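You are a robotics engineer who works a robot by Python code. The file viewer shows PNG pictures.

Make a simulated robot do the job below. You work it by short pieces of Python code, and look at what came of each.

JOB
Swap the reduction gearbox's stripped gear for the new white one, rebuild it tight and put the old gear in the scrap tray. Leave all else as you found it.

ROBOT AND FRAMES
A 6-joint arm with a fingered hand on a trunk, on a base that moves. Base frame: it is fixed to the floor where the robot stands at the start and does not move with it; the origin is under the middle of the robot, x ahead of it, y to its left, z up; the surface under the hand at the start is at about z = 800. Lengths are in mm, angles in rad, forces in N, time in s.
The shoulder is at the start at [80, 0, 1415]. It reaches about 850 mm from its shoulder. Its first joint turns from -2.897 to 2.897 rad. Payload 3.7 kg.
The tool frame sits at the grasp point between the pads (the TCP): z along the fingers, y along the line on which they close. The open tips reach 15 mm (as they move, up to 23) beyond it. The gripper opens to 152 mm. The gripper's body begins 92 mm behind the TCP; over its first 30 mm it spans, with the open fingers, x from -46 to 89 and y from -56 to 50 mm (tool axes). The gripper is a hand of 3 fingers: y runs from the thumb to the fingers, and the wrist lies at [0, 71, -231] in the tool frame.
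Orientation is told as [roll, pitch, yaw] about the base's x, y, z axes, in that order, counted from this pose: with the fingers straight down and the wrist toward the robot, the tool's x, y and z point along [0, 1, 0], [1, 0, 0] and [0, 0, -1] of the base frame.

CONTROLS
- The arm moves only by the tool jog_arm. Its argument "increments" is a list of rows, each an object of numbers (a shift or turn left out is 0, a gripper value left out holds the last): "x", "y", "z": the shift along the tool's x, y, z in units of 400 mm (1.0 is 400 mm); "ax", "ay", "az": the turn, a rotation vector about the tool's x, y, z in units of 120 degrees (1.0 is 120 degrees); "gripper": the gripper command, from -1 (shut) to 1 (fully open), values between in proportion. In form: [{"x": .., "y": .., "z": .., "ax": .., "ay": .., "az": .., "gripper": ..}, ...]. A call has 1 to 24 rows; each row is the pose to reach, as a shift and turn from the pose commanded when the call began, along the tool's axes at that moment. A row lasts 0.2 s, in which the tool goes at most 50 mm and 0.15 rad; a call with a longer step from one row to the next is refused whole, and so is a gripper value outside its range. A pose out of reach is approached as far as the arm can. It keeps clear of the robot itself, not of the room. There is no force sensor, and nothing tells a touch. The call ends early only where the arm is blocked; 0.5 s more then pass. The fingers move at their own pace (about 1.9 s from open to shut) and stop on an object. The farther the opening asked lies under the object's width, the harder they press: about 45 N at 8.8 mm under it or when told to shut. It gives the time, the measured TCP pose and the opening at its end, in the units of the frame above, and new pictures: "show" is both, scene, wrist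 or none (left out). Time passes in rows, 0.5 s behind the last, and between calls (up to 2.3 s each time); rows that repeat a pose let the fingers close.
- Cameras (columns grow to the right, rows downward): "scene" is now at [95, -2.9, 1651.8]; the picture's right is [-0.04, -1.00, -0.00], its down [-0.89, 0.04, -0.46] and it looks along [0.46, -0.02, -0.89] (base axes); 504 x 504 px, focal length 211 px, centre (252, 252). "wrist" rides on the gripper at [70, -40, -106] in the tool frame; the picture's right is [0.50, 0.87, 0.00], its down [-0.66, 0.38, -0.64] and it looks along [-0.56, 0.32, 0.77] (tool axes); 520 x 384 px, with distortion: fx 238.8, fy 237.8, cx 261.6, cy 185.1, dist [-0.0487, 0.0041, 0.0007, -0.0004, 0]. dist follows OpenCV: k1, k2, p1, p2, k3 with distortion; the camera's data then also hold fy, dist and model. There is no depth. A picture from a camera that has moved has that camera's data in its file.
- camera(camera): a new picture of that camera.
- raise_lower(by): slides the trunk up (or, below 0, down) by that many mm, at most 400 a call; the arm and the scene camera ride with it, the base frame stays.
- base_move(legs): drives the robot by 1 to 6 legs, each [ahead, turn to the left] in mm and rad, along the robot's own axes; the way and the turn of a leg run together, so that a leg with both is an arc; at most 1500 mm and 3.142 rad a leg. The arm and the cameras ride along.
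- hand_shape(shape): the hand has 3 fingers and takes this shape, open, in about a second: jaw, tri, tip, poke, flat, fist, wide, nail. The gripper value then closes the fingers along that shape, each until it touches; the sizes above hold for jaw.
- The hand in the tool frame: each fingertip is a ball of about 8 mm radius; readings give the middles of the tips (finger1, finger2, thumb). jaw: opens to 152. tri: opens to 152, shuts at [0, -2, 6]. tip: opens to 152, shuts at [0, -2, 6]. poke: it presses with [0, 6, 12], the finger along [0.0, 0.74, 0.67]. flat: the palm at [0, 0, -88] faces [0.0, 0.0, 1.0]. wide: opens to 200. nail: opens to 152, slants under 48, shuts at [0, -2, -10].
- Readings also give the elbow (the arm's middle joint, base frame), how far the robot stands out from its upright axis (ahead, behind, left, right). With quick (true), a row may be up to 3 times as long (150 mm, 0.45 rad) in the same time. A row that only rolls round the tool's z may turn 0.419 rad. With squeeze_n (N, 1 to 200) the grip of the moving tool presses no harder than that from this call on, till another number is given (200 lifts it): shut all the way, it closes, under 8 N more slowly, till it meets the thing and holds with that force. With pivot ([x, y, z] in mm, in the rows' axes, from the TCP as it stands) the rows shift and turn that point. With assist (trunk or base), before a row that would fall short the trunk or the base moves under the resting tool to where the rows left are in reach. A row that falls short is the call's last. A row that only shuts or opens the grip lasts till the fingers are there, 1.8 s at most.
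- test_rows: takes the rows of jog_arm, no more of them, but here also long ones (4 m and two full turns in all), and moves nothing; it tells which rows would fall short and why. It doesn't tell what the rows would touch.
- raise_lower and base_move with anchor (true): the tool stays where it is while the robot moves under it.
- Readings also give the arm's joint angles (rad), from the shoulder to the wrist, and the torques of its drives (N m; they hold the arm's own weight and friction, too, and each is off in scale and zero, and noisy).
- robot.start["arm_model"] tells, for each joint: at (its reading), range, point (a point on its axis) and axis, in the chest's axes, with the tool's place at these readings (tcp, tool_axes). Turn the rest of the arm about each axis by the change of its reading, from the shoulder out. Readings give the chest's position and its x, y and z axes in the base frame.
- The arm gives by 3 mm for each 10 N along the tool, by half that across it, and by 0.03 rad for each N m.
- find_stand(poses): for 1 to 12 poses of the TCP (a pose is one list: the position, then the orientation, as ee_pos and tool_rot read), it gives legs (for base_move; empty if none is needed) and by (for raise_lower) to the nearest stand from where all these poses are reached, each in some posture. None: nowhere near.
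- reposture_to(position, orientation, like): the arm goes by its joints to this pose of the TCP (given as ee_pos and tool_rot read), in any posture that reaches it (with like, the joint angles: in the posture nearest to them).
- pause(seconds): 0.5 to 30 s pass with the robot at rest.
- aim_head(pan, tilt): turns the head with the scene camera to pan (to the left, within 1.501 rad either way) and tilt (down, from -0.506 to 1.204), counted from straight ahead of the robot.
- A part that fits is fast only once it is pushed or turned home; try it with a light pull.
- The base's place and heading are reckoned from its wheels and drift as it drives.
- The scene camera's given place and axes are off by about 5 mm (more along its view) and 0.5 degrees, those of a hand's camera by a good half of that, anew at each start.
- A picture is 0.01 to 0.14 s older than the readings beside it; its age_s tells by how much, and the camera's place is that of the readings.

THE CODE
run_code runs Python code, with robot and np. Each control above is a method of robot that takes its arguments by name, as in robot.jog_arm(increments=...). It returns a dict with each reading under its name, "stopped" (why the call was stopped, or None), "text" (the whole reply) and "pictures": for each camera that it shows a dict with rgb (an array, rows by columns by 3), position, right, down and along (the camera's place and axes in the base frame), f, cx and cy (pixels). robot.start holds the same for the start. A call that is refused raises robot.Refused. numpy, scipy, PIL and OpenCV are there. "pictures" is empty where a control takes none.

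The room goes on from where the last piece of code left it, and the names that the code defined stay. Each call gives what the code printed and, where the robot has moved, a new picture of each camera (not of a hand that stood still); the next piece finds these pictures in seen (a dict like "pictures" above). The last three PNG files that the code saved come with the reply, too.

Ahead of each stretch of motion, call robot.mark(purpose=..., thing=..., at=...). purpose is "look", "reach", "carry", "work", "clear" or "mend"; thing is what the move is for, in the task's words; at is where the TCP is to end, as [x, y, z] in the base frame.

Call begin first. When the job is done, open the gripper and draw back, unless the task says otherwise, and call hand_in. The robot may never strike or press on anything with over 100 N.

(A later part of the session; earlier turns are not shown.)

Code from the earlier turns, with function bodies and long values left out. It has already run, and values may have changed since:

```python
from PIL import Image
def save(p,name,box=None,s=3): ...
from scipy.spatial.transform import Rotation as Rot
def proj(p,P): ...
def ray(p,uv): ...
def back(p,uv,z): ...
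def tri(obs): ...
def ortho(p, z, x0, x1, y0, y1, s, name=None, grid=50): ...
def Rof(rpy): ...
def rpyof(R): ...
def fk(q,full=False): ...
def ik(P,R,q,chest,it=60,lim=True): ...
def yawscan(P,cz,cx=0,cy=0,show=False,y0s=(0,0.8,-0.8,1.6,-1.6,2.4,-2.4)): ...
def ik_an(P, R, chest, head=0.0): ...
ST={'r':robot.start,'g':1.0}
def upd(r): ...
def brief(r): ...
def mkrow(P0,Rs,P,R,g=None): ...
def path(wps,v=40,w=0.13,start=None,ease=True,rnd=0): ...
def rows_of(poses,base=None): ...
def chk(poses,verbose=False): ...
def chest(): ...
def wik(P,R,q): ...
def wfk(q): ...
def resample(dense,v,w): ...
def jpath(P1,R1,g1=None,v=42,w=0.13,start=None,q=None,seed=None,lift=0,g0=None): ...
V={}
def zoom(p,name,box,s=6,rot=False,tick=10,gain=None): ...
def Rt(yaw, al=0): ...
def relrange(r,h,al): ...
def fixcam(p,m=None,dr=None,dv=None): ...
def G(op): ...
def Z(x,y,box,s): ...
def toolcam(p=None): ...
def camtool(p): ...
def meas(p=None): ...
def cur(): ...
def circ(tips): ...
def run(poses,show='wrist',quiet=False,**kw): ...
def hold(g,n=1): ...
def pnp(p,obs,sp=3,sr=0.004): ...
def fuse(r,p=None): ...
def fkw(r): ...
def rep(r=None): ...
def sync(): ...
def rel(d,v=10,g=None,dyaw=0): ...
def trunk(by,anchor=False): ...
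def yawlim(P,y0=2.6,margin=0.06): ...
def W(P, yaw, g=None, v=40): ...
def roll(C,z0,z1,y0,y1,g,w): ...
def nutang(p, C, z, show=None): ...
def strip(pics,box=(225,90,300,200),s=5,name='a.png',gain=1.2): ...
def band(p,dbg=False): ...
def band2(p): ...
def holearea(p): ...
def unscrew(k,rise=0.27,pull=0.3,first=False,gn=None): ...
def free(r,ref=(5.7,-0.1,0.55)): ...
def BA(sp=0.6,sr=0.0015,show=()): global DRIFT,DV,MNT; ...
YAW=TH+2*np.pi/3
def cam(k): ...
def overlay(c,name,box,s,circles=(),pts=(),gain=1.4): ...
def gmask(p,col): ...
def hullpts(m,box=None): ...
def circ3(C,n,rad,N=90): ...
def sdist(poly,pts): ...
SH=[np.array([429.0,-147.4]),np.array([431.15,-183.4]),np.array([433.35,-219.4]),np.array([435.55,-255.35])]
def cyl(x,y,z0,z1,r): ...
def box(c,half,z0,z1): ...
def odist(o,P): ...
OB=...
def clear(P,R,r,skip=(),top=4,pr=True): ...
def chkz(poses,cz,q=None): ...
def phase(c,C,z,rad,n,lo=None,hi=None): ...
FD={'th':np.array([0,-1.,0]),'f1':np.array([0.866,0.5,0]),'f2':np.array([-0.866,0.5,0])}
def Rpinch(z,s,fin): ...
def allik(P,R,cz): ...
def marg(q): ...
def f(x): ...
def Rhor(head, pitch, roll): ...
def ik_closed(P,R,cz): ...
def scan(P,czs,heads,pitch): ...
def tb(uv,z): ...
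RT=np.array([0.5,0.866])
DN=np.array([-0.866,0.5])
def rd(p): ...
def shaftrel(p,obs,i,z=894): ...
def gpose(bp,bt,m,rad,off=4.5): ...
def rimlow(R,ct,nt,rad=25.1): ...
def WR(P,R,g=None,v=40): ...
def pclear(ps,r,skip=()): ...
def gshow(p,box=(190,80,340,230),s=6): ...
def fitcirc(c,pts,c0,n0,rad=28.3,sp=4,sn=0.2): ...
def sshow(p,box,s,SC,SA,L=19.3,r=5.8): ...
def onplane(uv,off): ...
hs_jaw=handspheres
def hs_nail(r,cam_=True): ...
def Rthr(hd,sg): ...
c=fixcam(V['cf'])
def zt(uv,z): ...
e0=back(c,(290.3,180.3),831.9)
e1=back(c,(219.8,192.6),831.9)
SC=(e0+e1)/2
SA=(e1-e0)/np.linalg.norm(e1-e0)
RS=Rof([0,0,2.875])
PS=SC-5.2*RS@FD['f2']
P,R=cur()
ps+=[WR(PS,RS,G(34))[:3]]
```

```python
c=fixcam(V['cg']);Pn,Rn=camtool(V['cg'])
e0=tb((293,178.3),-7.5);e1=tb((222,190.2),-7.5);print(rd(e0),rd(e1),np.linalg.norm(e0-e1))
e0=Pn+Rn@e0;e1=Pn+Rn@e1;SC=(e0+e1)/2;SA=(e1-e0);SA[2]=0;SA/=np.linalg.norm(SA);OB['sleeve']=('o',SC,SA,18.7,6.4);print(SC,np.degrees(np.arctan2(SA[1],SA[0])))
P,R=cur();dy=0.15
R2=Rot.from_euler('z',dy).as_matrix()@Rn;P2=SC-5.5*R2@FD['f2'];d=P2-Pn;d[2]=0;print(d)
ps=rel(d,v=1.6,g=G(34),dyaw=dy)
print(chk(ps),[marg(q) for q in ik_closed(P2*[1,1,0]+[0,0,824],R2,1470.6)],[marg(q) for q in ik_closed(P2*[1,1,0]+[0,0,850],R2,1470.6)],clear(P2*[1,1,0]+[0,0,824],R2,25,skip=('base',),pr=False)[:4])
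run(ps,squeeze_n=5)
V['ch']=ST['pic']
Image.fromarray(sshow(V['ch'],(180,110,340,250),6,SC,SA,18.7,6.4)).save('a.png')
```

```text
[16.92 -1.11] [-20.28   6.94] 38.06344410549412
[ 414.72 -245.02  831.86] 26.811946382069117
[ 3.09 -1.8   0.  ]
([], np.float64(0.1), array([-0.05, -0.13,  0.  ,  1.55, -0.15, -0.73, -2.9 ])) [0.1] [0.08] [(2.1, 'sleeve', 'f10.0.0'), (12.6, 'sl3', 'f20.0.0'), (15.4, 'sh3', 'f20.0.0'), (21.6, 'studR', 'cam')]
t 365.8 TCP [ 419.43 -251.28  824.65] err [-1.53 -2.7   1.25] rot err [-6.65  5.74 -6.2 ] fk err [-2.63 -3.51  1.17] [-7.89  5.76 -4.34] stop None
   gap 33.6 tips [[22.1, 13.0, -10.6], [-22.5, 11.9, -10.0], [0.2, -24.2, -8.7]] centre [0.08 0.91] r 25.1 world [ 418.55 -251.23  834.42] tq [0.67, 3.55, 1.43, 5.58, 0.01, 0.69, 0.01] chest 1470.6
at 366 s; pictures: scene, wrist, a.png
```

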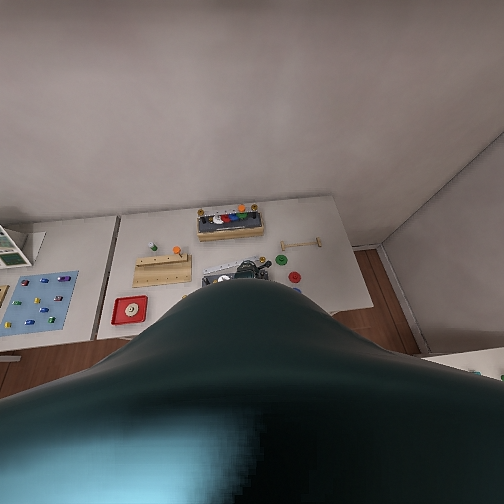

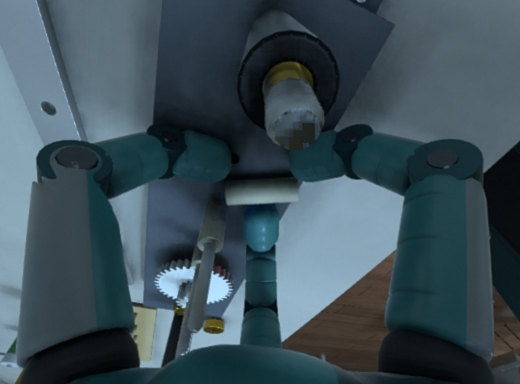

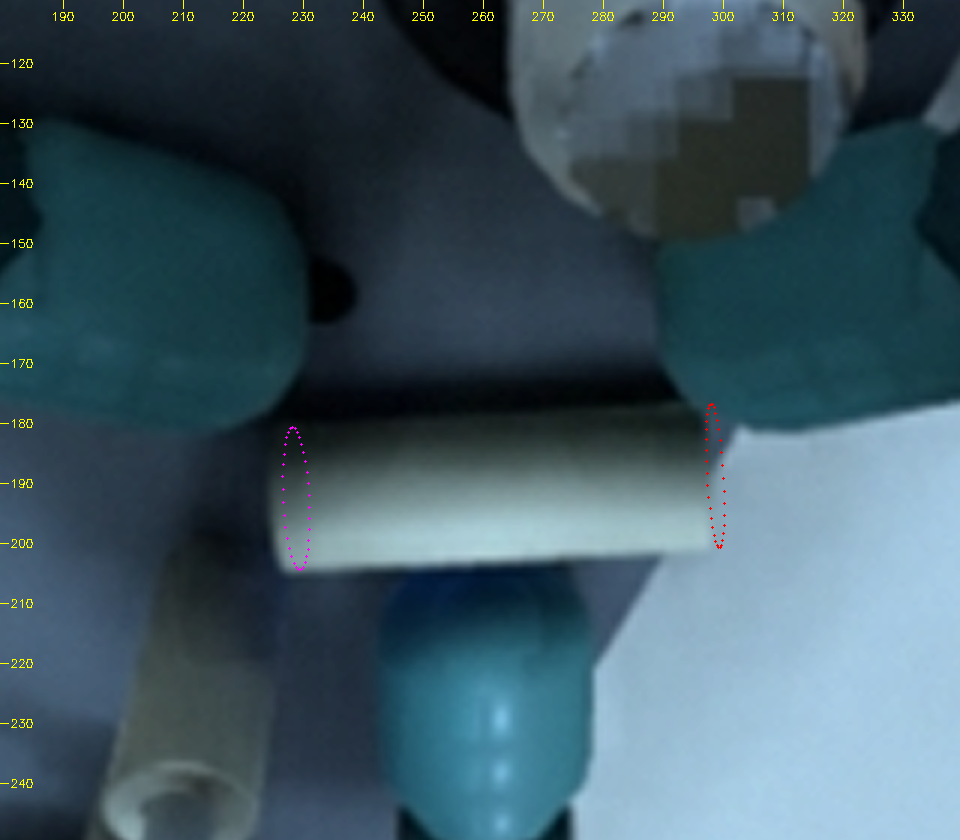

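```python
P,R=cur()
run([(P+[0,0,-1.1],R,G(34))]+[(P+[0,0,-1.1],R,-1)]*5,squeeze_n=5)
V['ci']=ST['pic']
zoom(V['ci'],'a.png',(180,110,340,250),6,gain=1.4)
```

```text
t 367.4 TCP [ 416.92 -250.92  822.97] err [-4.04 -2.33  0.67] rot err [-6.14  5.17 -6.62] fk err [-3.5  -2.56  1.31] [-6.31  5.14 -5.66] stop None
   gap 15.9 tips [[13.2, 7.3, -10.8], [-15.2, 8.6, -10.1], [-0.2, -14.4, -10.5]] centre [-1.31  1.27] r 15.7 world [ 415.86 -249.45  833.44] tq [0.32, 3.2, 1.21, 4.9, -0.11, 0.51, 0.04] chest 1470.6
at 367 s; pictures: scene, wrist, a.png
```

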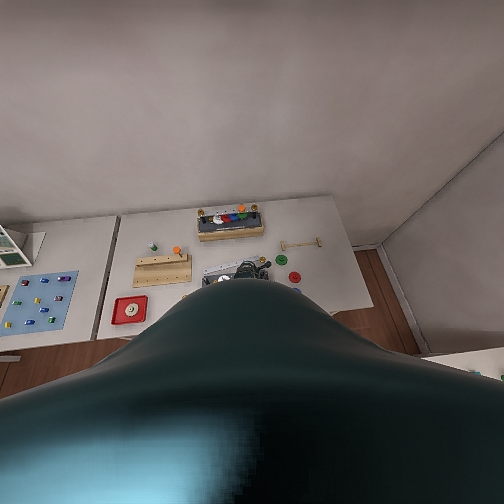

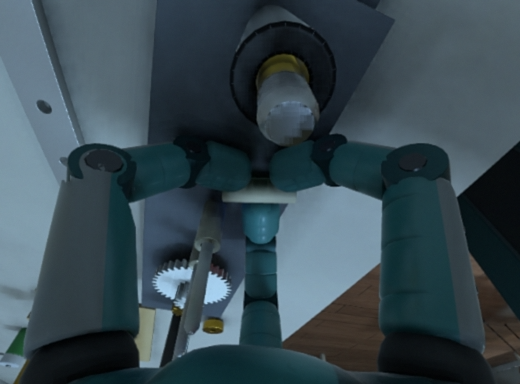

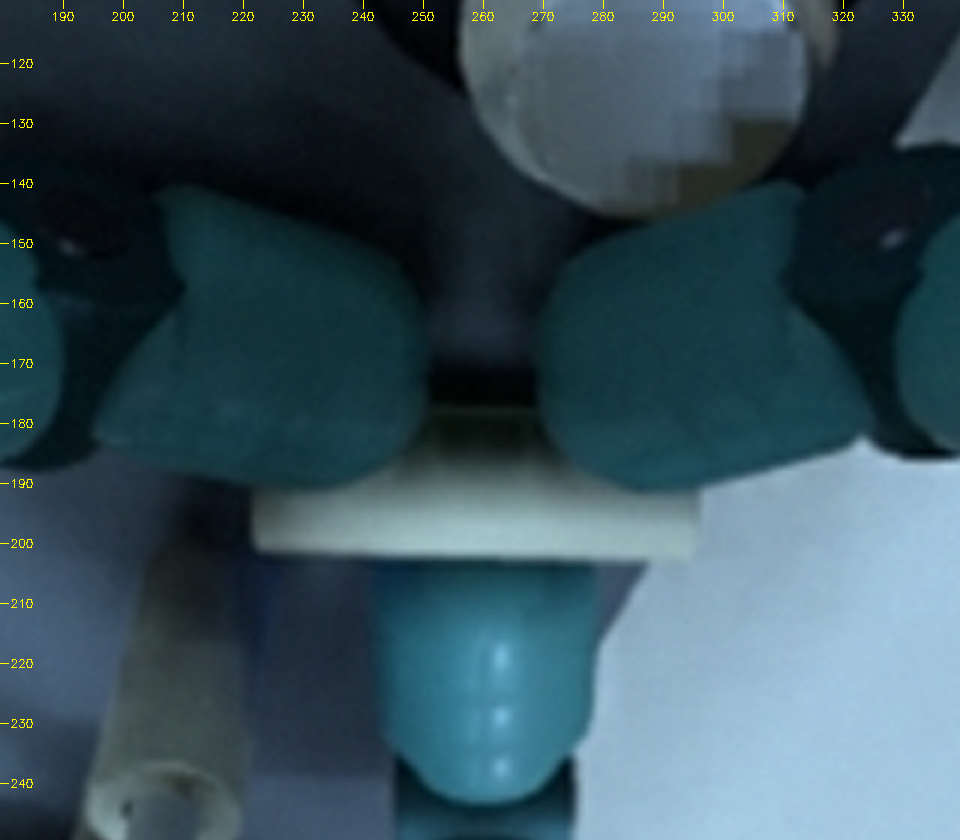

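```python
run(rel([0,0,16],v=8),squeeze_n=5)
V['cj']=ST['pic']
Image.fromarray(np.hstack([zoom(V[k],None,(200,130,320,230),7,gain=1.4) for k in ['ci','cj']])).save('a.png')
```

```text
t 368.2 TCP [ 418.67 -251.16  838.17] err [-2.29 -2.58 -0.13] rot err [-6.04  5.48 -6.52] fk err [-3.35 -2.56  0.69] [-6.12  6.72 -6.7 ] stop None
   gap 15.3 tips [[12.5, 7.4, -10.6], [-14.7, 9.4, -10.1], [-0.4, -14.1, -11.4]] centre [-1.63  1.26] r 15.4 world [ 417.66 -249.38  848.87] tq [0.48, 4.31, 0.98, 5.04, -0.05, 0.51, -0.03] chest 1470.6
at 368 s; pictures: scene, wrist, a.png
```

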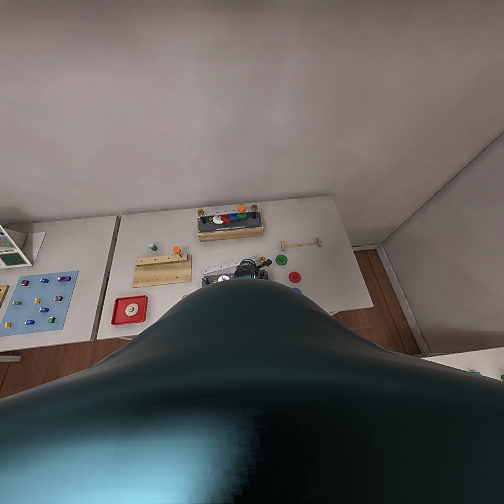

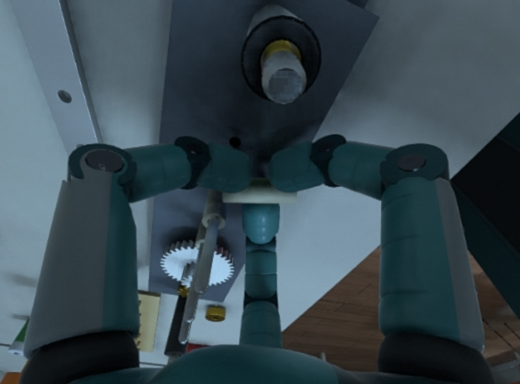

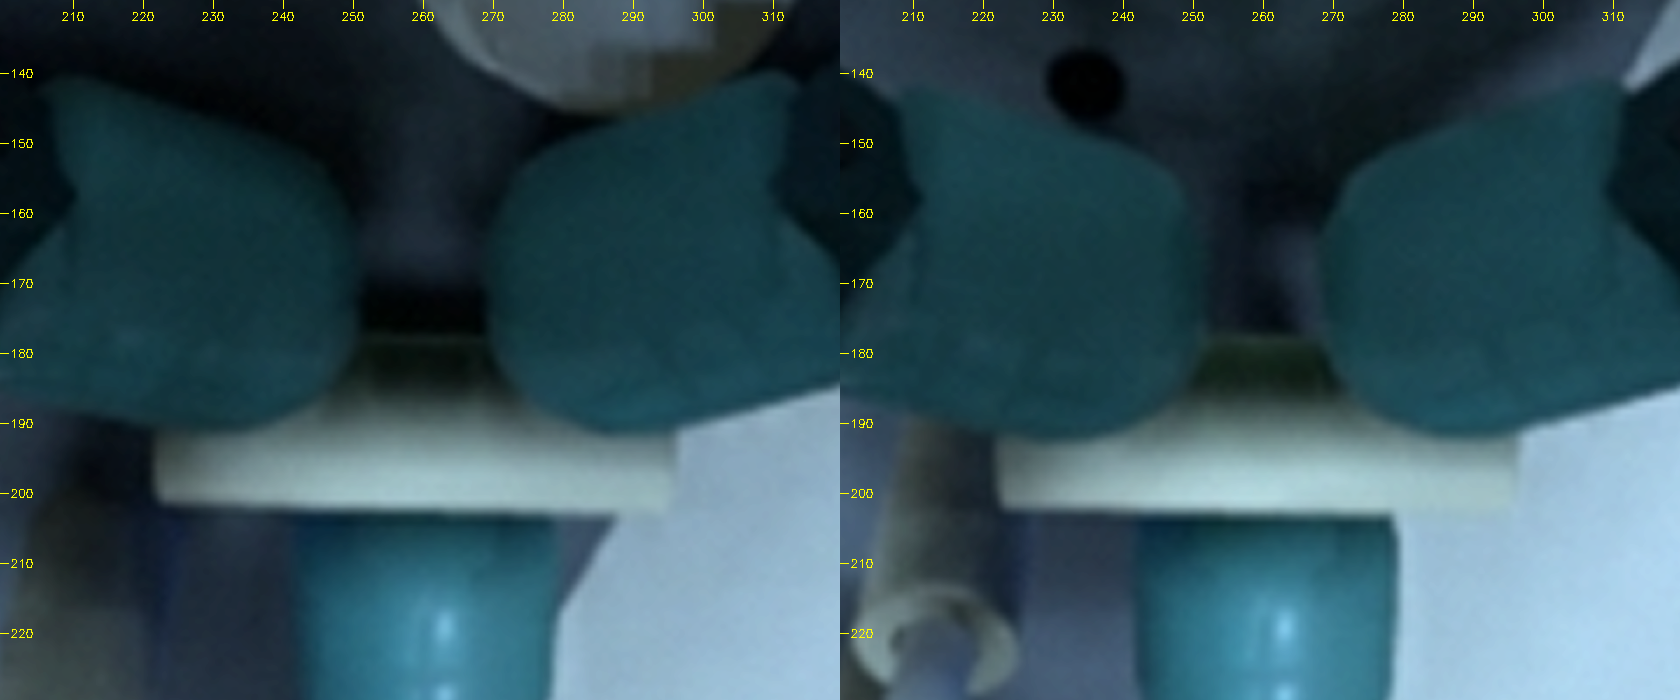

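```python
RT3=np.array([*RT,0.]);DN3=np.array([*DN,0.])
st=-0.8*RT3+5.1*DN3+[0,0,-8.7]
RH=Rthr(0.5,-1);print(RH@RT3)
PH=np.array([*SH[2],921.])-RH@st;print(PH)
BIAS=np.array([-2.6,-2.2,1.0]);RB=Rot.from_rotvec([-0.005,0.004,-0.003]).as_matrix()
P,R=cur()
up=path([(P+[-4,0,64],Rot.from_euler('z',-0.2).as_matrix()@R,-1,20)])
qu=chk(up)[2];print(chk(up),pclear(up,16,('sleeve',)))
Pc,Rc_,_,_=WR(PH,RH)
sw=jpath(Pc,Rc_,start=up[-1][:2],q=qu,seed=np.array([0.59,-0.2,0,1.25,1.07,-1.23,-1.35]),lift=22,w=0.13)
print(len(sw),chk(up+sw),pclear(sw,16,('sleeve',)))
for P_,R_,g_ in sw:print(np.round(P_),clear(P_+BIAS,R_,16,skip=('sleeve',),pr=False)[0],min((round(float(odist(o,P_+BIAS+np.array([st+s*RT3 for s in(-19,0,19)])@R_.T).min()-6.4)),n) for n,o in OB.items() if n!='sleeve'))
print(robot.test_rows(increments=rows_of((up+sw)[:24],cur()))['text'])
```

```text
[0. 0. 1.]
[ 438.54 -210.75  921.8 ]
([], np.float64(0.08), array([-0.11, -0.16,  0.  ,  1.88, -0.3 , -1.08, -2.67])) (1, (12.6, 'sh3', 'f20.0.5'))
23 ([], np.float64(0.08), array([ 0.58, -0.22,  0.  ,  1.32,  1.07, -1.25, -1.28])) (22, (6.8, 'sh3', 'th0.0.2'))
[ 409. -238.  895.] (20.8, 'sh3', 'f20.0.0') (11, 'sh3')
[ 402. -228.  889.] (15.6, 'sh3', 'th0.0.2') (7, 'sh3')
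[ 395. -217.  886.] (12.2, 'sh3', 'th0.0.6') (11, 'sh3')
[ 390. -207.  883.] (10.3, 'sh3', 'th1.0.0') (18, 'sh3')
[ 386. -197.  883.] (10.8, 'sh3', 'th1.0.0') (23, 'sh2')
[ 383. -188.  883.] (12.7, 'sh3', 'th1.0.2') (23, 'sh2')
[ 382. -179.  885.] (14.9, 'sh3', 'th1.0.8') (23, 'sh2')
[ 381. -171.  887.] (16.4, 'sh3', 'th1.0.8') (23, 'sh2')
[ 382. -165.  890.] (18.8, 'sh3', 'th1.0.8') (24, 'sh2')
[ 384. -159.  894.] (21.7, 'sh3', 'th1.0.8') (24, 'sh2')
[ 386. -155.  898.] (24.9, 'sh3', 'th1.0.8') (24, 'sh2')
[ 390. -152.  902.] (27.9, 'sh3', 'th1.0.8') (23, 'sh2')
[ 394. -150.  905.] (27.6, 'sh2', 'th0.0.9') (22, 'sh2')
[ 398. -150.  909.] (26.5, 'sh2', 'th0.0.8') (20, 'sh2')
[ 403. -151.  913.] (24.7, 'sh2', 'th0.0.5') (17, 'sh2')
[ 409. -154.  916.] (21.9, 'sh2', 'th0.0.4') (14, 'sh2')
[ 414. -158.  918.] (18.8, 'sh2', 'th0.0.4') (11, 'sh2')
[ 420. -164.  920.] (15.1, 'sh2', 'th0.0.2') (9, 'sh2')
[ 425. -171.  922.] (11.5, 'sh2', 'th0.0.2') (8, 'sh2')
[ 430. -178.  922.] (9.0, 'sh2', 'th0.0.2') (9, 'sh2')
[ 434. -188.  923.] (8.4, 'sh2', 'th0.0.2') (12, 'sh3')
[ 438. -198.  922.] (10.4, 'sh2', 'th0.0.4') (5, 'sh3')
[ 441. -209.  921.] (6.8, 'sh3', 'th0.0.2') (2, 'sh3')
every row is in reach
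fingertips at the last pose, as now bent (base frame): [[413.0, -180.0, 934.0], [431.0, -200.0, 929.0], [416.0, -186.0, 911.0]]
at 368 s; pictures: scene, wrist
```

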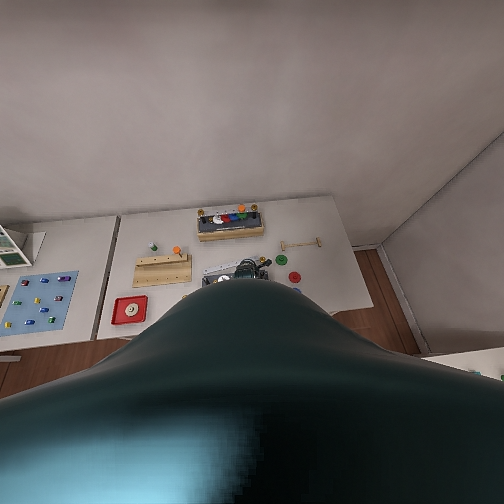

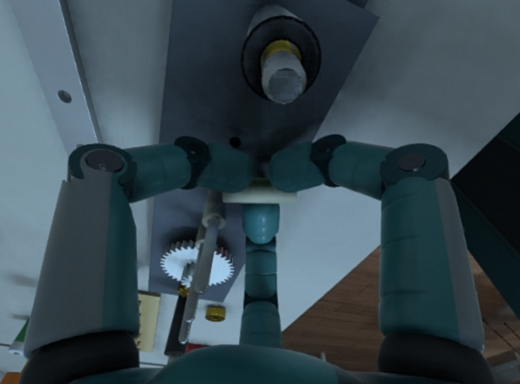

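```python
up=path([(P+[-2,0,72],Rot.from_euler('z',-0.15).as_matrix()@R,-1,20)])
sw=path([(Pc,Rc_,-1,30)],start=up[-1][:2],w=0.135);n=len(sw)
sw=[(P_+[0,0,16*np.sin(np.pi*(i+1)/n)**0.7 if i<n-1 else 0],R_,g_) for i,(P_,R_,g_) in enumerate(sw)]
print(n,chk(up+sw))
for P_,R_,g_ in up+sw:print(np.round(P_),clear(P_+BIAS,R_,16,skip=('sleeve',),pr=False)[0],min((round(float(odist(o,P_+BIAS+np.array([st+s*RT3 for s in(-13,0,13)])@R_.T).min()-6.4)),n) for n,o in OB.items() if n!='sleeve'))
print(robot.test_rows(increments=rows_of((up+sw)[:24],cur()))['text'])
```

```text
22 ([], np.float64(0.08), array([ 0.58, -0.22,  0.  ,  1.32,  1.07, -1.25, -1.28]))
[ 420. -249.  856.] (13.0, 'sh3', 'f20.0.5') (13, 'sh3')
[ 420. -249.  874.] (12.5, 'sh3', 'f20.0.5') (13, 'sh3')
[ 419. -249.  892.] (16.1, 'sh3', 'f20.0.1') (15, 'sh3')
[ 419. -249.  910.] (27.0, 'sh3', 'f20.0.0') (27, 'sh3')
[ 420. -247.  915.] (30.2, 'sh3', 'f20.0.0') (31, 'sh3')
[ 421. -245.  918.] (32.7, 'sh3', 'f20.0.0') (33, 'sh3')
[ 422. -243.  920.] (35.2, 'sh3', 'f20.0.0') (35, 'sh3')
[ 423. -241.  923.] (37.6, 'sh3', 'f20.0.0') (37, 'sh3')
[ 424. -239.  925.] (37.4, 'studR', 'th1.0.1') (38, 'sh3')
[ 425. -238.  926.] (33.2, 'studR', 'th1.0.8') (39, 'sh3')
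[ 426. -236.  928.] (26.7, 'studR', 'th1.0.8') (40, 'sh3')
[ 427. -234.  929.] (20.0, 'studR', 'th1.0.8') (40, 'sh3')
[ 428. -232.  930.] (13.5, 'studR', 'th1.0.9') (40, 'sh3')
[ 429. -230.  931.] (6.9, 'studR', 'th2.0.0') (39, 'sh3')
[ 430. -229.  932.] (1.1, 'studR', 'th2.0.0') (38, 'sh3')
[ 431. -227.  932.] (0.6, 'studR', 'th2.0.0') (37, 'sh3')
[ 432. -225.  932.] (6.8, 'studR', 'th2.0.0') (35, 'sh3')
[ 433. -223.  932.] (12.2, 'postR', 'th2.0.0') (33, 'sh3')
[ 434. -221.  932.] (20.0, 'sh3', 'th0.0.4') (30, 'sh3')
[ 435. -219.  931.] (16.3, 'sh3', 'th0.0.5') (28, 'sh3')
[ 436. -218.  930.] (12.5, 'sh3', 'th0.0.5') (25, 'sh3')
[ 437. -216.  929.] (9.2, 'sh3', 'th0.0.5') (22, 'sh3')
[ 438. -214.  928.] (6.8, 'sh3', 'th0.0.6') (18, 'sh3')
[ 439. -212.  926.] (5.7, 'sh3', 'th0.0.5') (15, 'sh3')
[ 440. -210.  924.] (6.1, 'sh3', 'th0.0.5') (12, 'sh3')
[ 441. -209.  921.] (6.8, 'sh3', 'th0.0.2') (8, 'sh3')
every row is in reach
fingertips at the last pose, as now bent (base frame): [[423.0, -214.0, 939.0], [440.0, -234.0, 932.0], [425.0, -218.0, 915.0]]
at 368 s; pictures: scene, wrist
```

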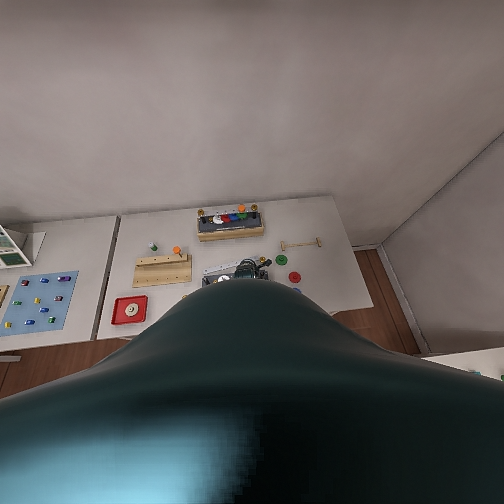

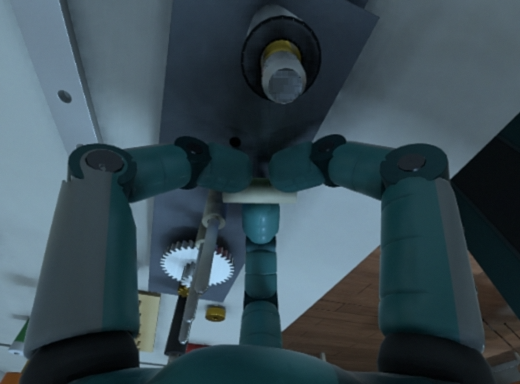

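```python
sw=path([(Pc,Rc_,-1,30)],start=up[-1][:2],w=0.135);n=len(sw)
hgt=lambda s:np.interp(s,[0,0.2,0.45,0.7,0.85,0.95,1],[0,15,30,33,22,9,0])
sw=[(P_+[0,0,hgt((i+1)/n)],R_,g_) for i,(P_,R_,g_) in enumerate(sw)]
cl=[clear(P_+BIAS,R_,16,skip=('sleeve',),pr=False)[0][0] for P_,R_,g_ in up+sw];print(cl,chk(up+sw))
if min(cl[:-3])>11.5 and not chk(up+sw)[0]:
    robot.mark(purpose='mend',thing='spacer sleeve, set upright on a shaft',at=[float(x) for x in PH-[0,0,18]])
    run(up+sw[:20],squeeze_n=5,quiet=True,show='none');run(sw[20:],squeeze_n=5)
    V['ck']=ST['pic'];c=fixcam(V['ck'])
    overlay(c,'a.png',(150,130,320,250),7,pts=[[*SH[2],894],[*SH[1],894],[*SH[2],854.5],[439,-311,899]])
```

```text
[13.0, 12.5, 16.1, 27.0, 29.6, 32.9, 36.7, 40.7, 40.9, 38.6, 34.0, 29.4, 25.2, 21.1, 15.4, 12.3, 13.5, 18.7, 26.5, 27.6, 21.9, 17.1, 13.1, 9.9, 8.3, 6.8] ([], np.float64(0.08), array([ 0.58, -0.22,  0.  ,  1.32,  1.07, -1.25, -1.28]))
t 374.3 TCP [ 439.5  -209.97  922.11] err [-1.64 -1.41  1.31] rot err [-0.79  4.67 -5.13] fk err [-1.27 -2.28  1.75] [-2.31  3.46 -2.64] stop None
   gap 15.7 tips [[10.3, 7.1, -10.6], [-14.7, 9.4, -10.1], [-0.4, -14.1, -11.4]] centre [-2.92  0.47] r 14.8 world [ 431.42 -217.5   921.03] tq [0.79, 1.68, 1.01, 4.25, 0.97, -0.3, 0.02] chest 1470.6
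at 374 s; pictures: scene, wrist, a.png
```

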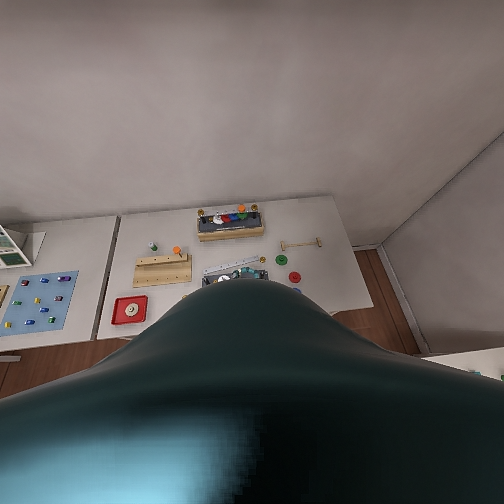

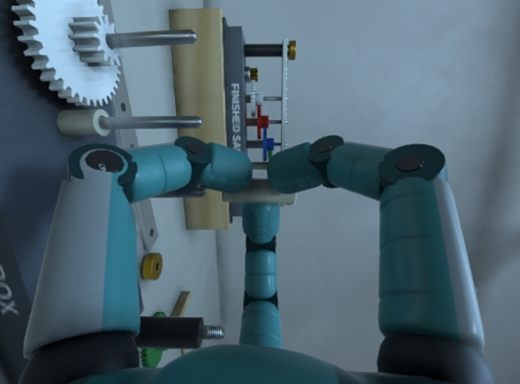

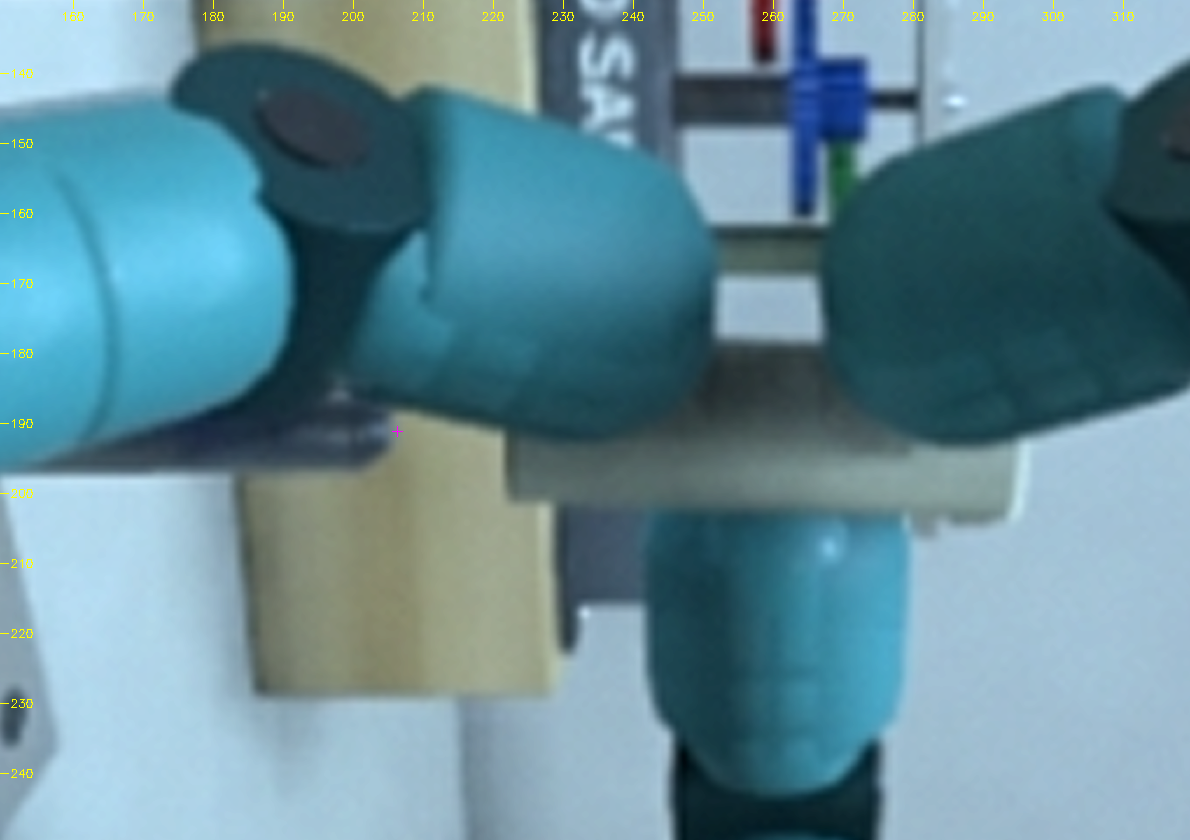

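```python
c=fixcam(V['ck'])
print(proj(c,[[*SH[0],894],[*SH[1],894],[*SH[2],894],[439.1,-311,899]]))
Image.fromarray(np.vstack([np.hstack([zoom(c,None,(165,20,215,55),10),zoom(c,None,(170,105,220,140),10)]),np.hstack([zoom(c,None,(175,172,225,207),10),zoom(c,None,(190,315,240,350),10)])])).save('b.png')
Pn,Rn=camtool(V['ck']);print('sleeve bottom world',Pn+Rn@(st-19*RT3),SH[2])
d=c['down']*0.9;d[2]=-6
run(rel(d,v=3.5),squeeze_n=5)
V['cl']=ST['pic'];c=fixcam(V['cl'])
overlay(c,'a.png',(170,160,310,220),8,pts=[[*SH[2],894]]);Pn,Rn=camtool(V['cl']);print('sleeve bottom world',Pn+Rn@(st-19*RT3),SH[2])
```

```text
[[196.66  39.1 ]
 [201.48 120.21]
 [206.22 191.21]
 [224.73 329.54]]
sleeve bottom world [ 434.28 -218.52  902.28] [ 433.35 -219.4 ]
t 375.1 TCP [ 439.13 -211.21  915.31] err [-1.83 -1.77  0.51] rot err [-2.08  4.9  -1.42] fk err [-1.81 -2.36  1.51] [-3.32  3.31 -1.35] stop None
   gap 15.7 tips [[10.3, 7.1, -10.6], [-14.7, 9.4, -10.1], [-0.4, -14.1, -11.4]] centre [-2.92  0.47] r 14.8 world [ 431.07 -218.77  914.24] tq [-0.09, 2.07, 0.97, 4.29, 0.93, -0.25, 0.02] chest 1470.6
sleeve bottom world [ 433.94 -219.81  895.49] [ 433.35 -219.4 ]
at 375 s; pictures: scene, wrist, b.png, a.png
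```

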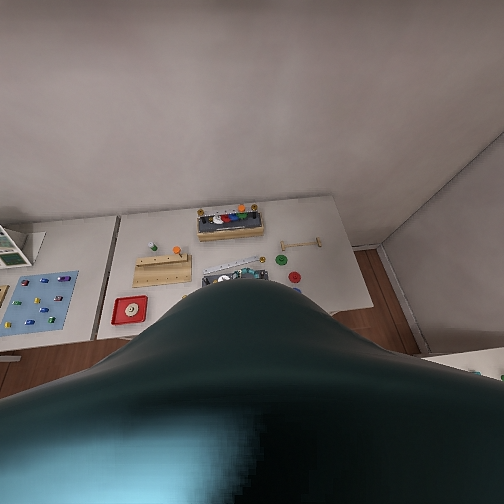

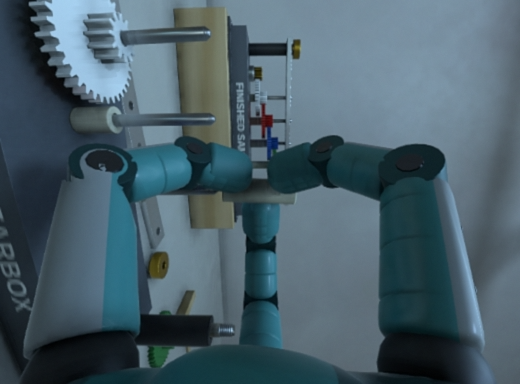

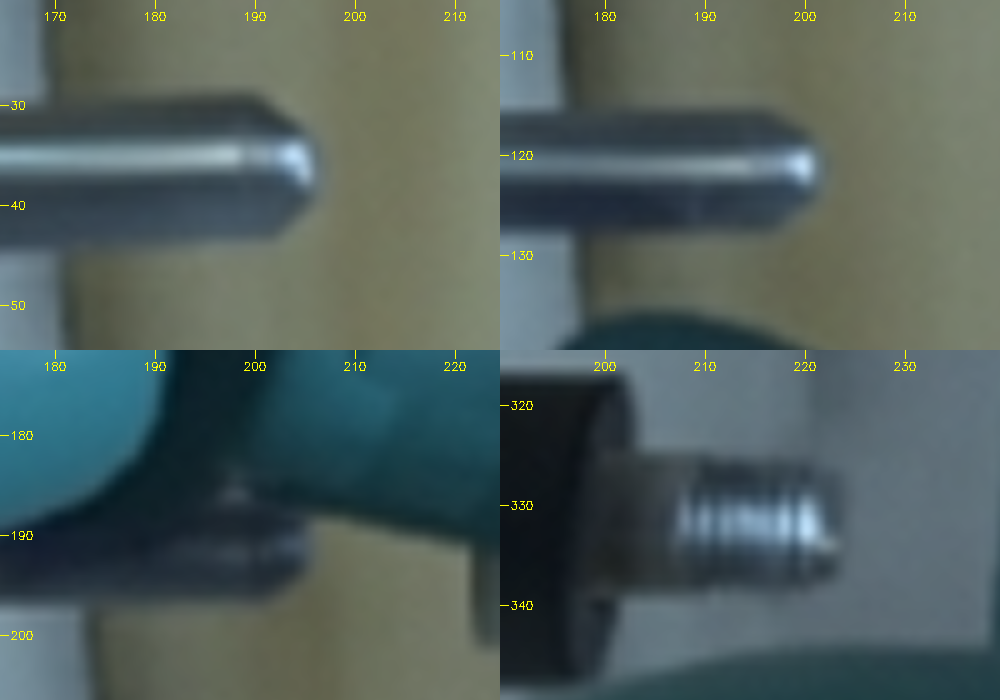

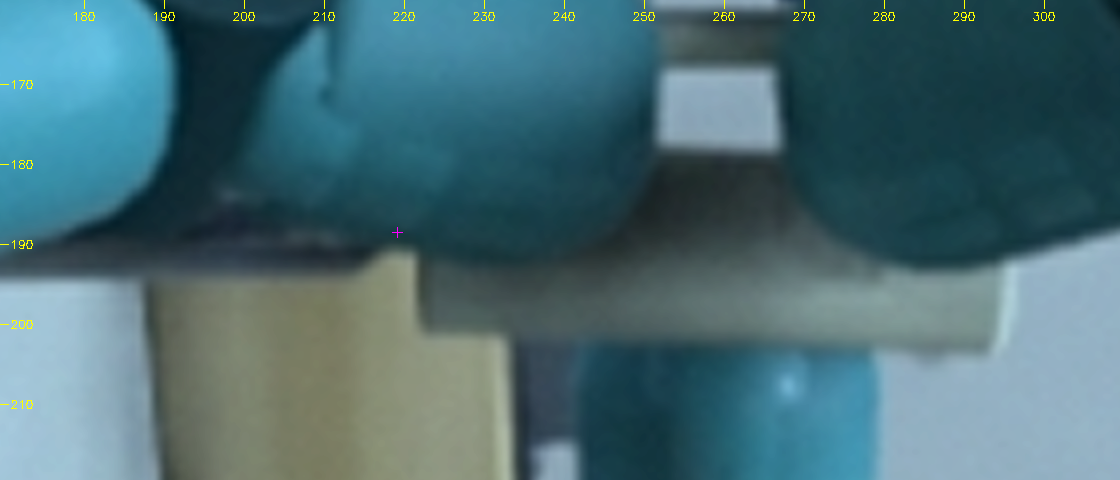

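```python
ps=rel([-0.3,0.3,-1.5],v=3);P,R,g=ps[-1]
ps+=path([(P+[0,0,-5.5],R,-1,2)],start=(P,R))
run(ps,squeeze_n=5)
V['cm']=ST['pic'];c=fixcam(V['cm'])
overlay(c,'a.png',(170,160,310,220),8,pts=[[*SH[2],894]]);Pn,Rn=camtool(V['cm']);print('sleeve bottom world',Pn+Rn@(st-19*RT3),SH[2])
```

```text
t 376.2 TCP [ 439.53 -211.08  908.1 ] err [-1.13 -1.95  0.3 ] rot err [-3.03  5.52 -2.12] fk err [-1.73 -2.59  0.93] [-4.2   4.1  -1.34] stop None
   gap 15.7 tips [[10.3, 7.1, -10.6], [-14.7, 9.4, -10.1], [-0.4, -14.1, -11.4]] centre [-2.92  0.47] r 14.8 world [ 431.47 -218.64  907.05] tq [0.3, 2.0, 0.95, 4.21, 0.99, -0.33, 0.04] chest 1470.6
sleeve bottom world [ 434.32 -219.7   888.29] [ 433.35 -219.4 ]
at 376 s; pictures: scene, wrist, a.png
```

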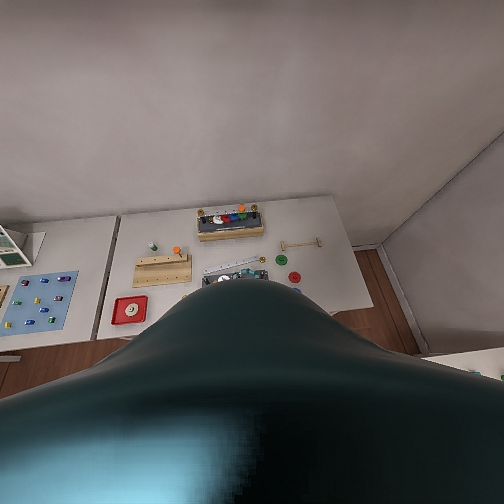

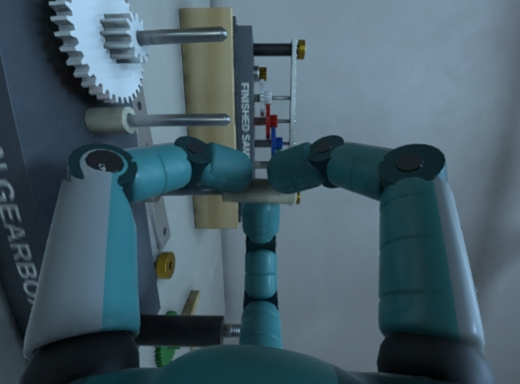

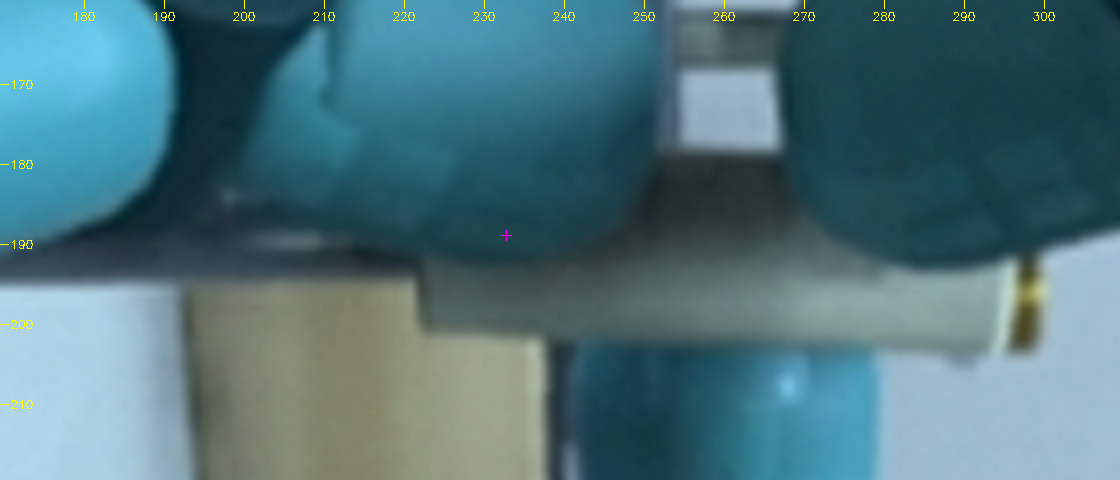

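```python
P,R=cur();BIAS=np.array([-1.5,-2,0.8])
dn=path([(P+[0,0,-9],R,-1,4.5)])
print(clear(dn[-1][0]+BIAS,R,20,skip=('sleeve',),pr=False)[:4])
op=[(dn[-1][0],R,G(24))]*3
run(dn,squeeze_n=5,quiet=True,show='none');run(op,squeeze_n=15)
V['cn']=ST['pic'];c=fixcam(V['cn'])
overlay(c,'a.png',(120,140,310,230),6,pts=[[*SH[2],894]])
```

```text
[(2.5, 'sh3', 'th0.0.0'), (8.7, 'postR', 'f22.0.0'), (10.2, 'studR', 'f22.0.0'), (11.6, 'base', 'th2.0.0')]
t 378.1 TCP [ 438.41 -212.03  899.51] err [-2.24 -2.89  0.71] rot err [-3.09  5.56 -4.2 ] fk err [-2.12 -2.52  1.  ] [-3.36  6.61 -2.93] stop None
   gap 25.0 tips [[18.3, 10.1, -10.2], [-18.4, 9.8, -10.5], [-0.5, -21.3, -9.8]] centre [ 0.03 -0.29] r 21.0 world [ 429.4  -216.74  899.28] tq [0.47, 1.98, 1.24, 3.96, 0.87, -0.38, -0.01] chest 1470.6
at 378 s; pictures: scene, wrist, a.png
```

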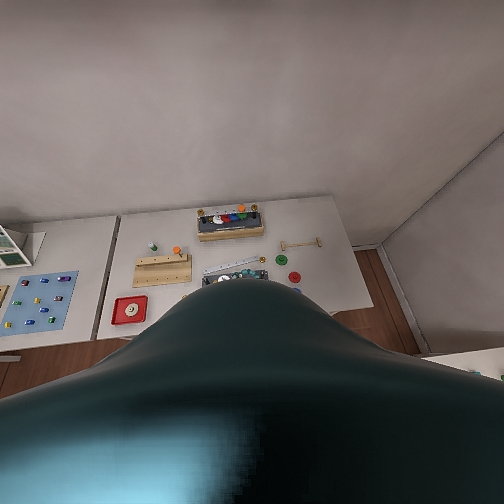

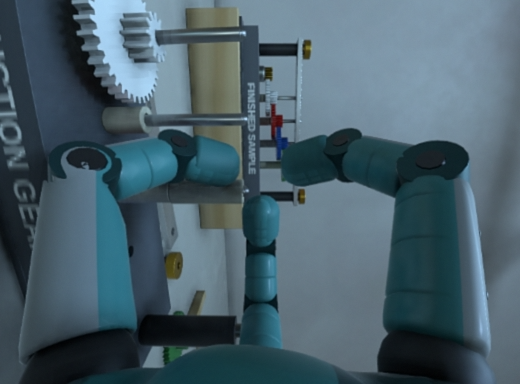

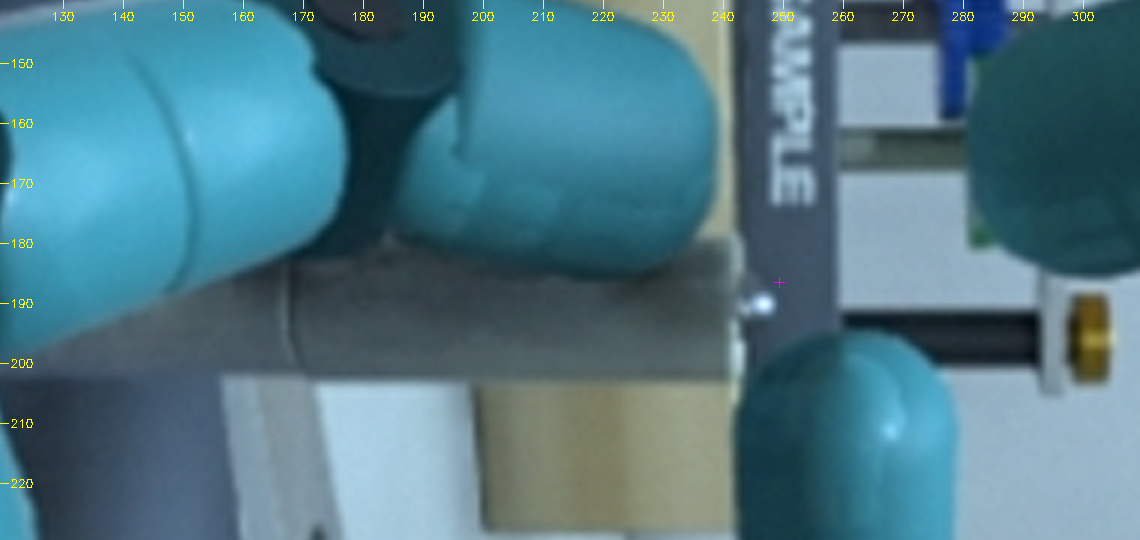

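```python
OB['sleeve']=('c',*SH[2],854,891.5,6.4)
P,R=cur()
up=path([(P+[-2,0,30],R,G(24),15)])
BIAS=np.array([-2.2,-2.1,1.2]);RB=Rot.from_rotvec([-0.005,0.003,-0.002]).as_matrix()
Pc,Rc_,_,_=W([*SH[2],930],YAW)
sw=path([(Pc,Rc_,G(60),30)],start=up[-1][:2],w=0.14);n=len(sw)
hgt=lambda s:np.interp(s,[0,0.15,0.35,0.6,0.85,1],[0,14,26,22,6,0])
sw=[(P_+[0,0,hgt((i+1)/n)],R_,G(24)+(G(100)-G(24))*max(0,(i+1)/n-0.6)/0.4) for i,(P_,R_,g_) in enumerate(sw)]
cl=[clear(P_+BIAS,R_,8+38*(g_+1),pr=False)[0] for P_,R_,g_ in up+sw];print(n,cl,chk(up+sw))
if min(c_[0] for c_ in cl[2:])>11.5 and not chk(up+sw)[0]:
    robot.mark(purpose='mend',thing='spacer sleeve, gripped from above',at=[float(SH[2][0]),float(SH[2][1]),890])
    run(up+sw,squeeze_n=200,quiet=True,show='none')
    r=upd(robot.hand_shape(shape='jaw'));ST['g']=1;handspheres=hs_jaw;rep(r)
    V['co']=ST['pic'];c=fixcam(V['co'])
    overlay(c,'a.png',(190,40,330,200),6,pts=[[*SH[2],894],[*SH[1],894],[*SH[0],894],[*SH[3],825.5]])
```

```text
18 [(-0.1, 'sleeve', 'th0.0.0'), (4.7, 'sleeve', 'th0.0.2'), (10.6, 'sleeve', 'th0.0.5'), (11.4, 'sleeve', 'th0.0.8'), (13.4, 'sleeve', 'th0.0.9'), (16.6, 'sleeve', 'th1.0.0'), (20.6, 'sleeve', 'th1.0.0'), (25.8, 'sleeve', 'th1.0.0'), (32.0, 'sleeve', 'th1.0.0'), (36.3, 'sh3', 'th0.0.8'), (38.6, 'studR', 'th2.0.0'), (37.3, 'studR', 'th2.0.0'), (38.8, 'studR', 'th2.0.0'), (41.6, 'studR', 'th1.0.9'), (41.5, 'studR', 'th1.0.8'), (41.5, 'studR', 'th1.0.1'), (39.4, 'studR', 'th1.0.0'), (39.7, 'studR', 'th1.0.0'), (43.3, 'studR', 'th1.0.0'), (48.7, 'studR', 'th0.0.6'), (45.7, 'sh2', 'f20.0.0')] ([], np.float64(0.11), array([-0.32,  0.02,  0.  ,  1.8 , -0.66, -1.58, -1.93]))
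at 378 s; pictures: none, as the robot has not moved
```

```python
side=-R@FD['f2']
up=path([(P+2.5*side+[0,0,6],R,G(24),8),(P+2.5*side+[-2,0,32],R,G(24),15)])
sw=path([(Pc,Rc_,G(60),30)],start=up[-1][:2],w=0.14);n=len(sw)
hgt=lambda s:np.interp(s,[0,0.15,0.35,0.6,0.85,1],[0,13,18,12,2,0])
sw=[(P_+[0,0,hgt((i+1)/n)],R_,G(24)+(G(100)-G(24))*max(0,(i+1)/n-0.6)/0.4) for i,(P_,R_,g_) in enumerate(sw)]
cl=[clear(P_+BIAS,R_,8+38*(g_+1),pr=False)[0][0] for P_,R_,g_ in up+sw];print(n,cl,chk(up+sw))
if min(cl[3:])>10 and not chk(up+sw)[0]:
    robot.mark(purpose='mend',thing='spacer sleeve, gripped from above',at=[float(SH[2][0]),float(SH[2][1]),890])
    run(up+sw,squeeze_n=200,quiet=True,show='none')
    r=upd(robot.hand_shape(shape='jaw'));ST['g']=1;handspheres=hs_jaw;rep(r)
    V['co']=ST['pic'];c=fixcam(V['co'])
    overlay(c,'a.png',(190,40,330,200),6,pts=[[*SH[2],894],[*SH[1],894],[*SH[0],894],[*SH[3],825.5]])
```

```text
18 [1.9, 6.0, 13.6, 13.8, 15.0, 17.1, 19.3, 22.6, 26.9, 30.1, 32.3, 32.2, 31.9, 33.8, 34.5, 36.7, 35.5, 36.5, 41.1, 47.7, 45.7] ([], np.float64(0.11), array([-0.32,  0.02,  0.  ,  1.8 , -0.66, -1.58, -1.93]))
t 383.8 TCP [ 433.35 -218.65  928.81] err [-2.2  -1.35  0.01] rot err [-1.72  5.43 -1.95] fk err [-1.98 -1.57  0.29] [-2.35  4.89 -0.07] stop None
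   gap 145.7 tips [[72.2, 42.5, 5.7], [-72.5, 42.6, 6.2], [-0.6, -83.8, 5.4]] centre [-0.18  0.09] r 83.9 world [ 433.43 -218.46  923.05] tq [0.58, 5.72, 1.03, 5.38, -0.51, 0.21, 0.06] chest 1470.6
at 384 s; pictures: scene, wrist, a.png
```

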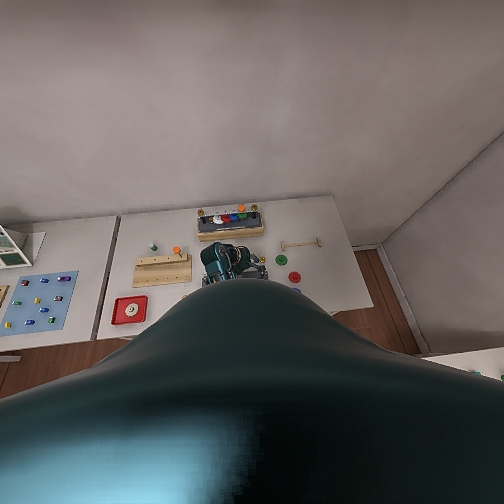

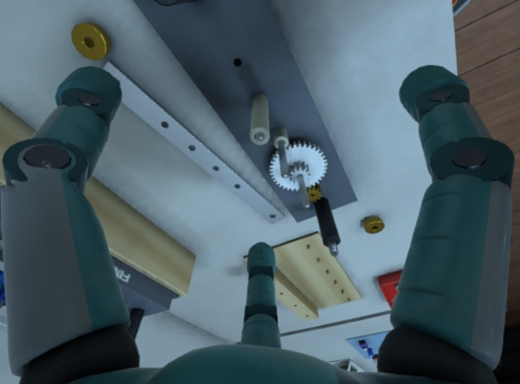

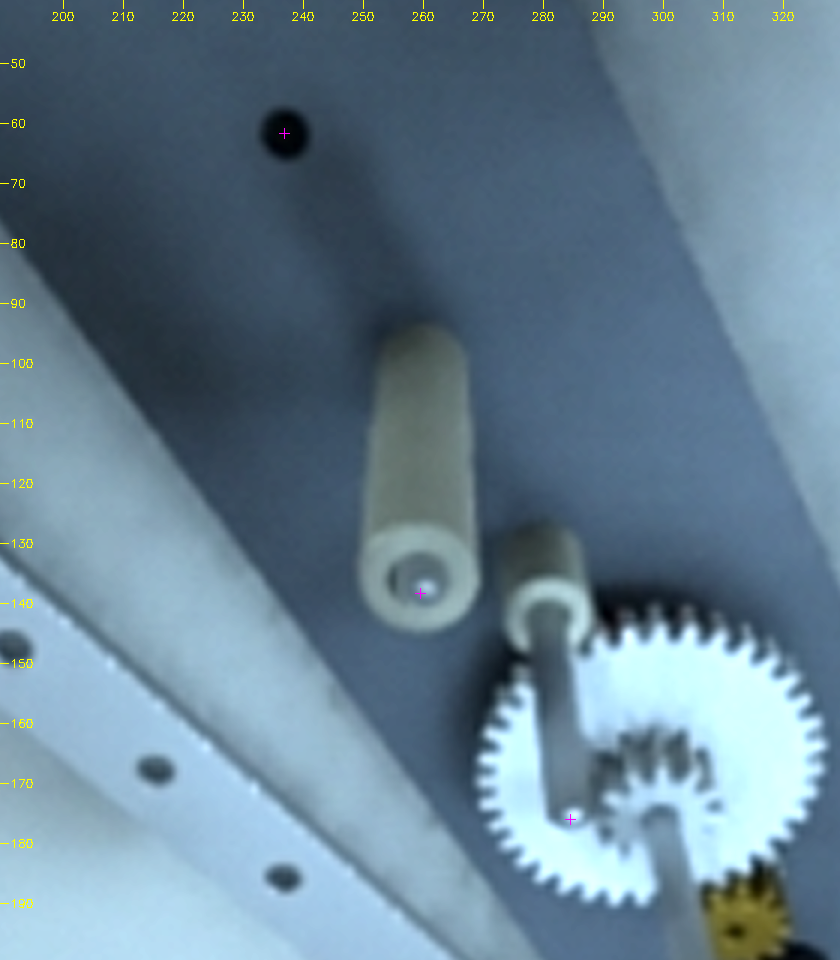

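```python
BIAS=np.array([-2.2,-1.5,0.5]);RB=Rot.from_rotvec([-0.002,0.005,-0.001]).as_matrix()
ps=[(a,b,G(26)) for a,b,c_ in path([W([*SH[2],914],YAW,None,2.4)])]
ps+=[(a,b,G(26)) for a,b,c_ in path([W([*SH[2],906],YAW,None,4),W([*SH[2],888],YAW,None,9)],start=ps[-1][:2])]
print(len(ps))
run(ps[:9],squeeze_n=200)
print(ST['r']['finger_gap'])
if ST['r']['finger_gap']<32: run(ps[9:],squeeze_n=200)
V['cp']=ST['pic'];c=fixcam(V['cp'])
overlay(c,'a.png',(190,60,330,220),6,pts=[[*SH[2],894],[*SH[1],894],[*SH[0],894],[*SH[3],825.5]])
```

```text
11
t 386.0 TCP [ 433.16 -219.33  906.66] err [-2.39 -1.43  1.16] rot err [ 0.6   7.47 -1.26] fk err [-3.06 -1.47  0.87] [0.84 8.63 0.5 ] stop None
   gap 30.2 tips [[17.8, 11.1, 5.9], [-18.9, 11.2, 6.9], [0.2, -24.4, 5.8]] centre [-0.59 -1.9 ] r 22.5 world [ 434.68 -220.57  900.45] tq [0.41, 5.31, 1.11, 5.19, -0.46, 0.19, 0.03] chest 1470.6
30.2
t 387.0 TCP [ 433.87 -219.66  898.32] err [-1.68 -1.76 10.82] rot err [-4.93 -6.12 -0.47] fk err [ 0.25 -2.52 11.37] [-5.96 -2.93  0.29] stop None
   gap 26.0 tips [[8.1, 5.2, -0.3], [-19.2, 10.9, 7.4], [0.2, -20.4, 5.9]] centre [-8.03 -3.84] r 18.5 world [ 442.74 -218.44  894.08] tq [0.12, -0.63, 1.16, -1.54, 1.11, 0.08, 0.33] chest 1472.2
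at 387 s; pictures: scene, wrist, a.png
```

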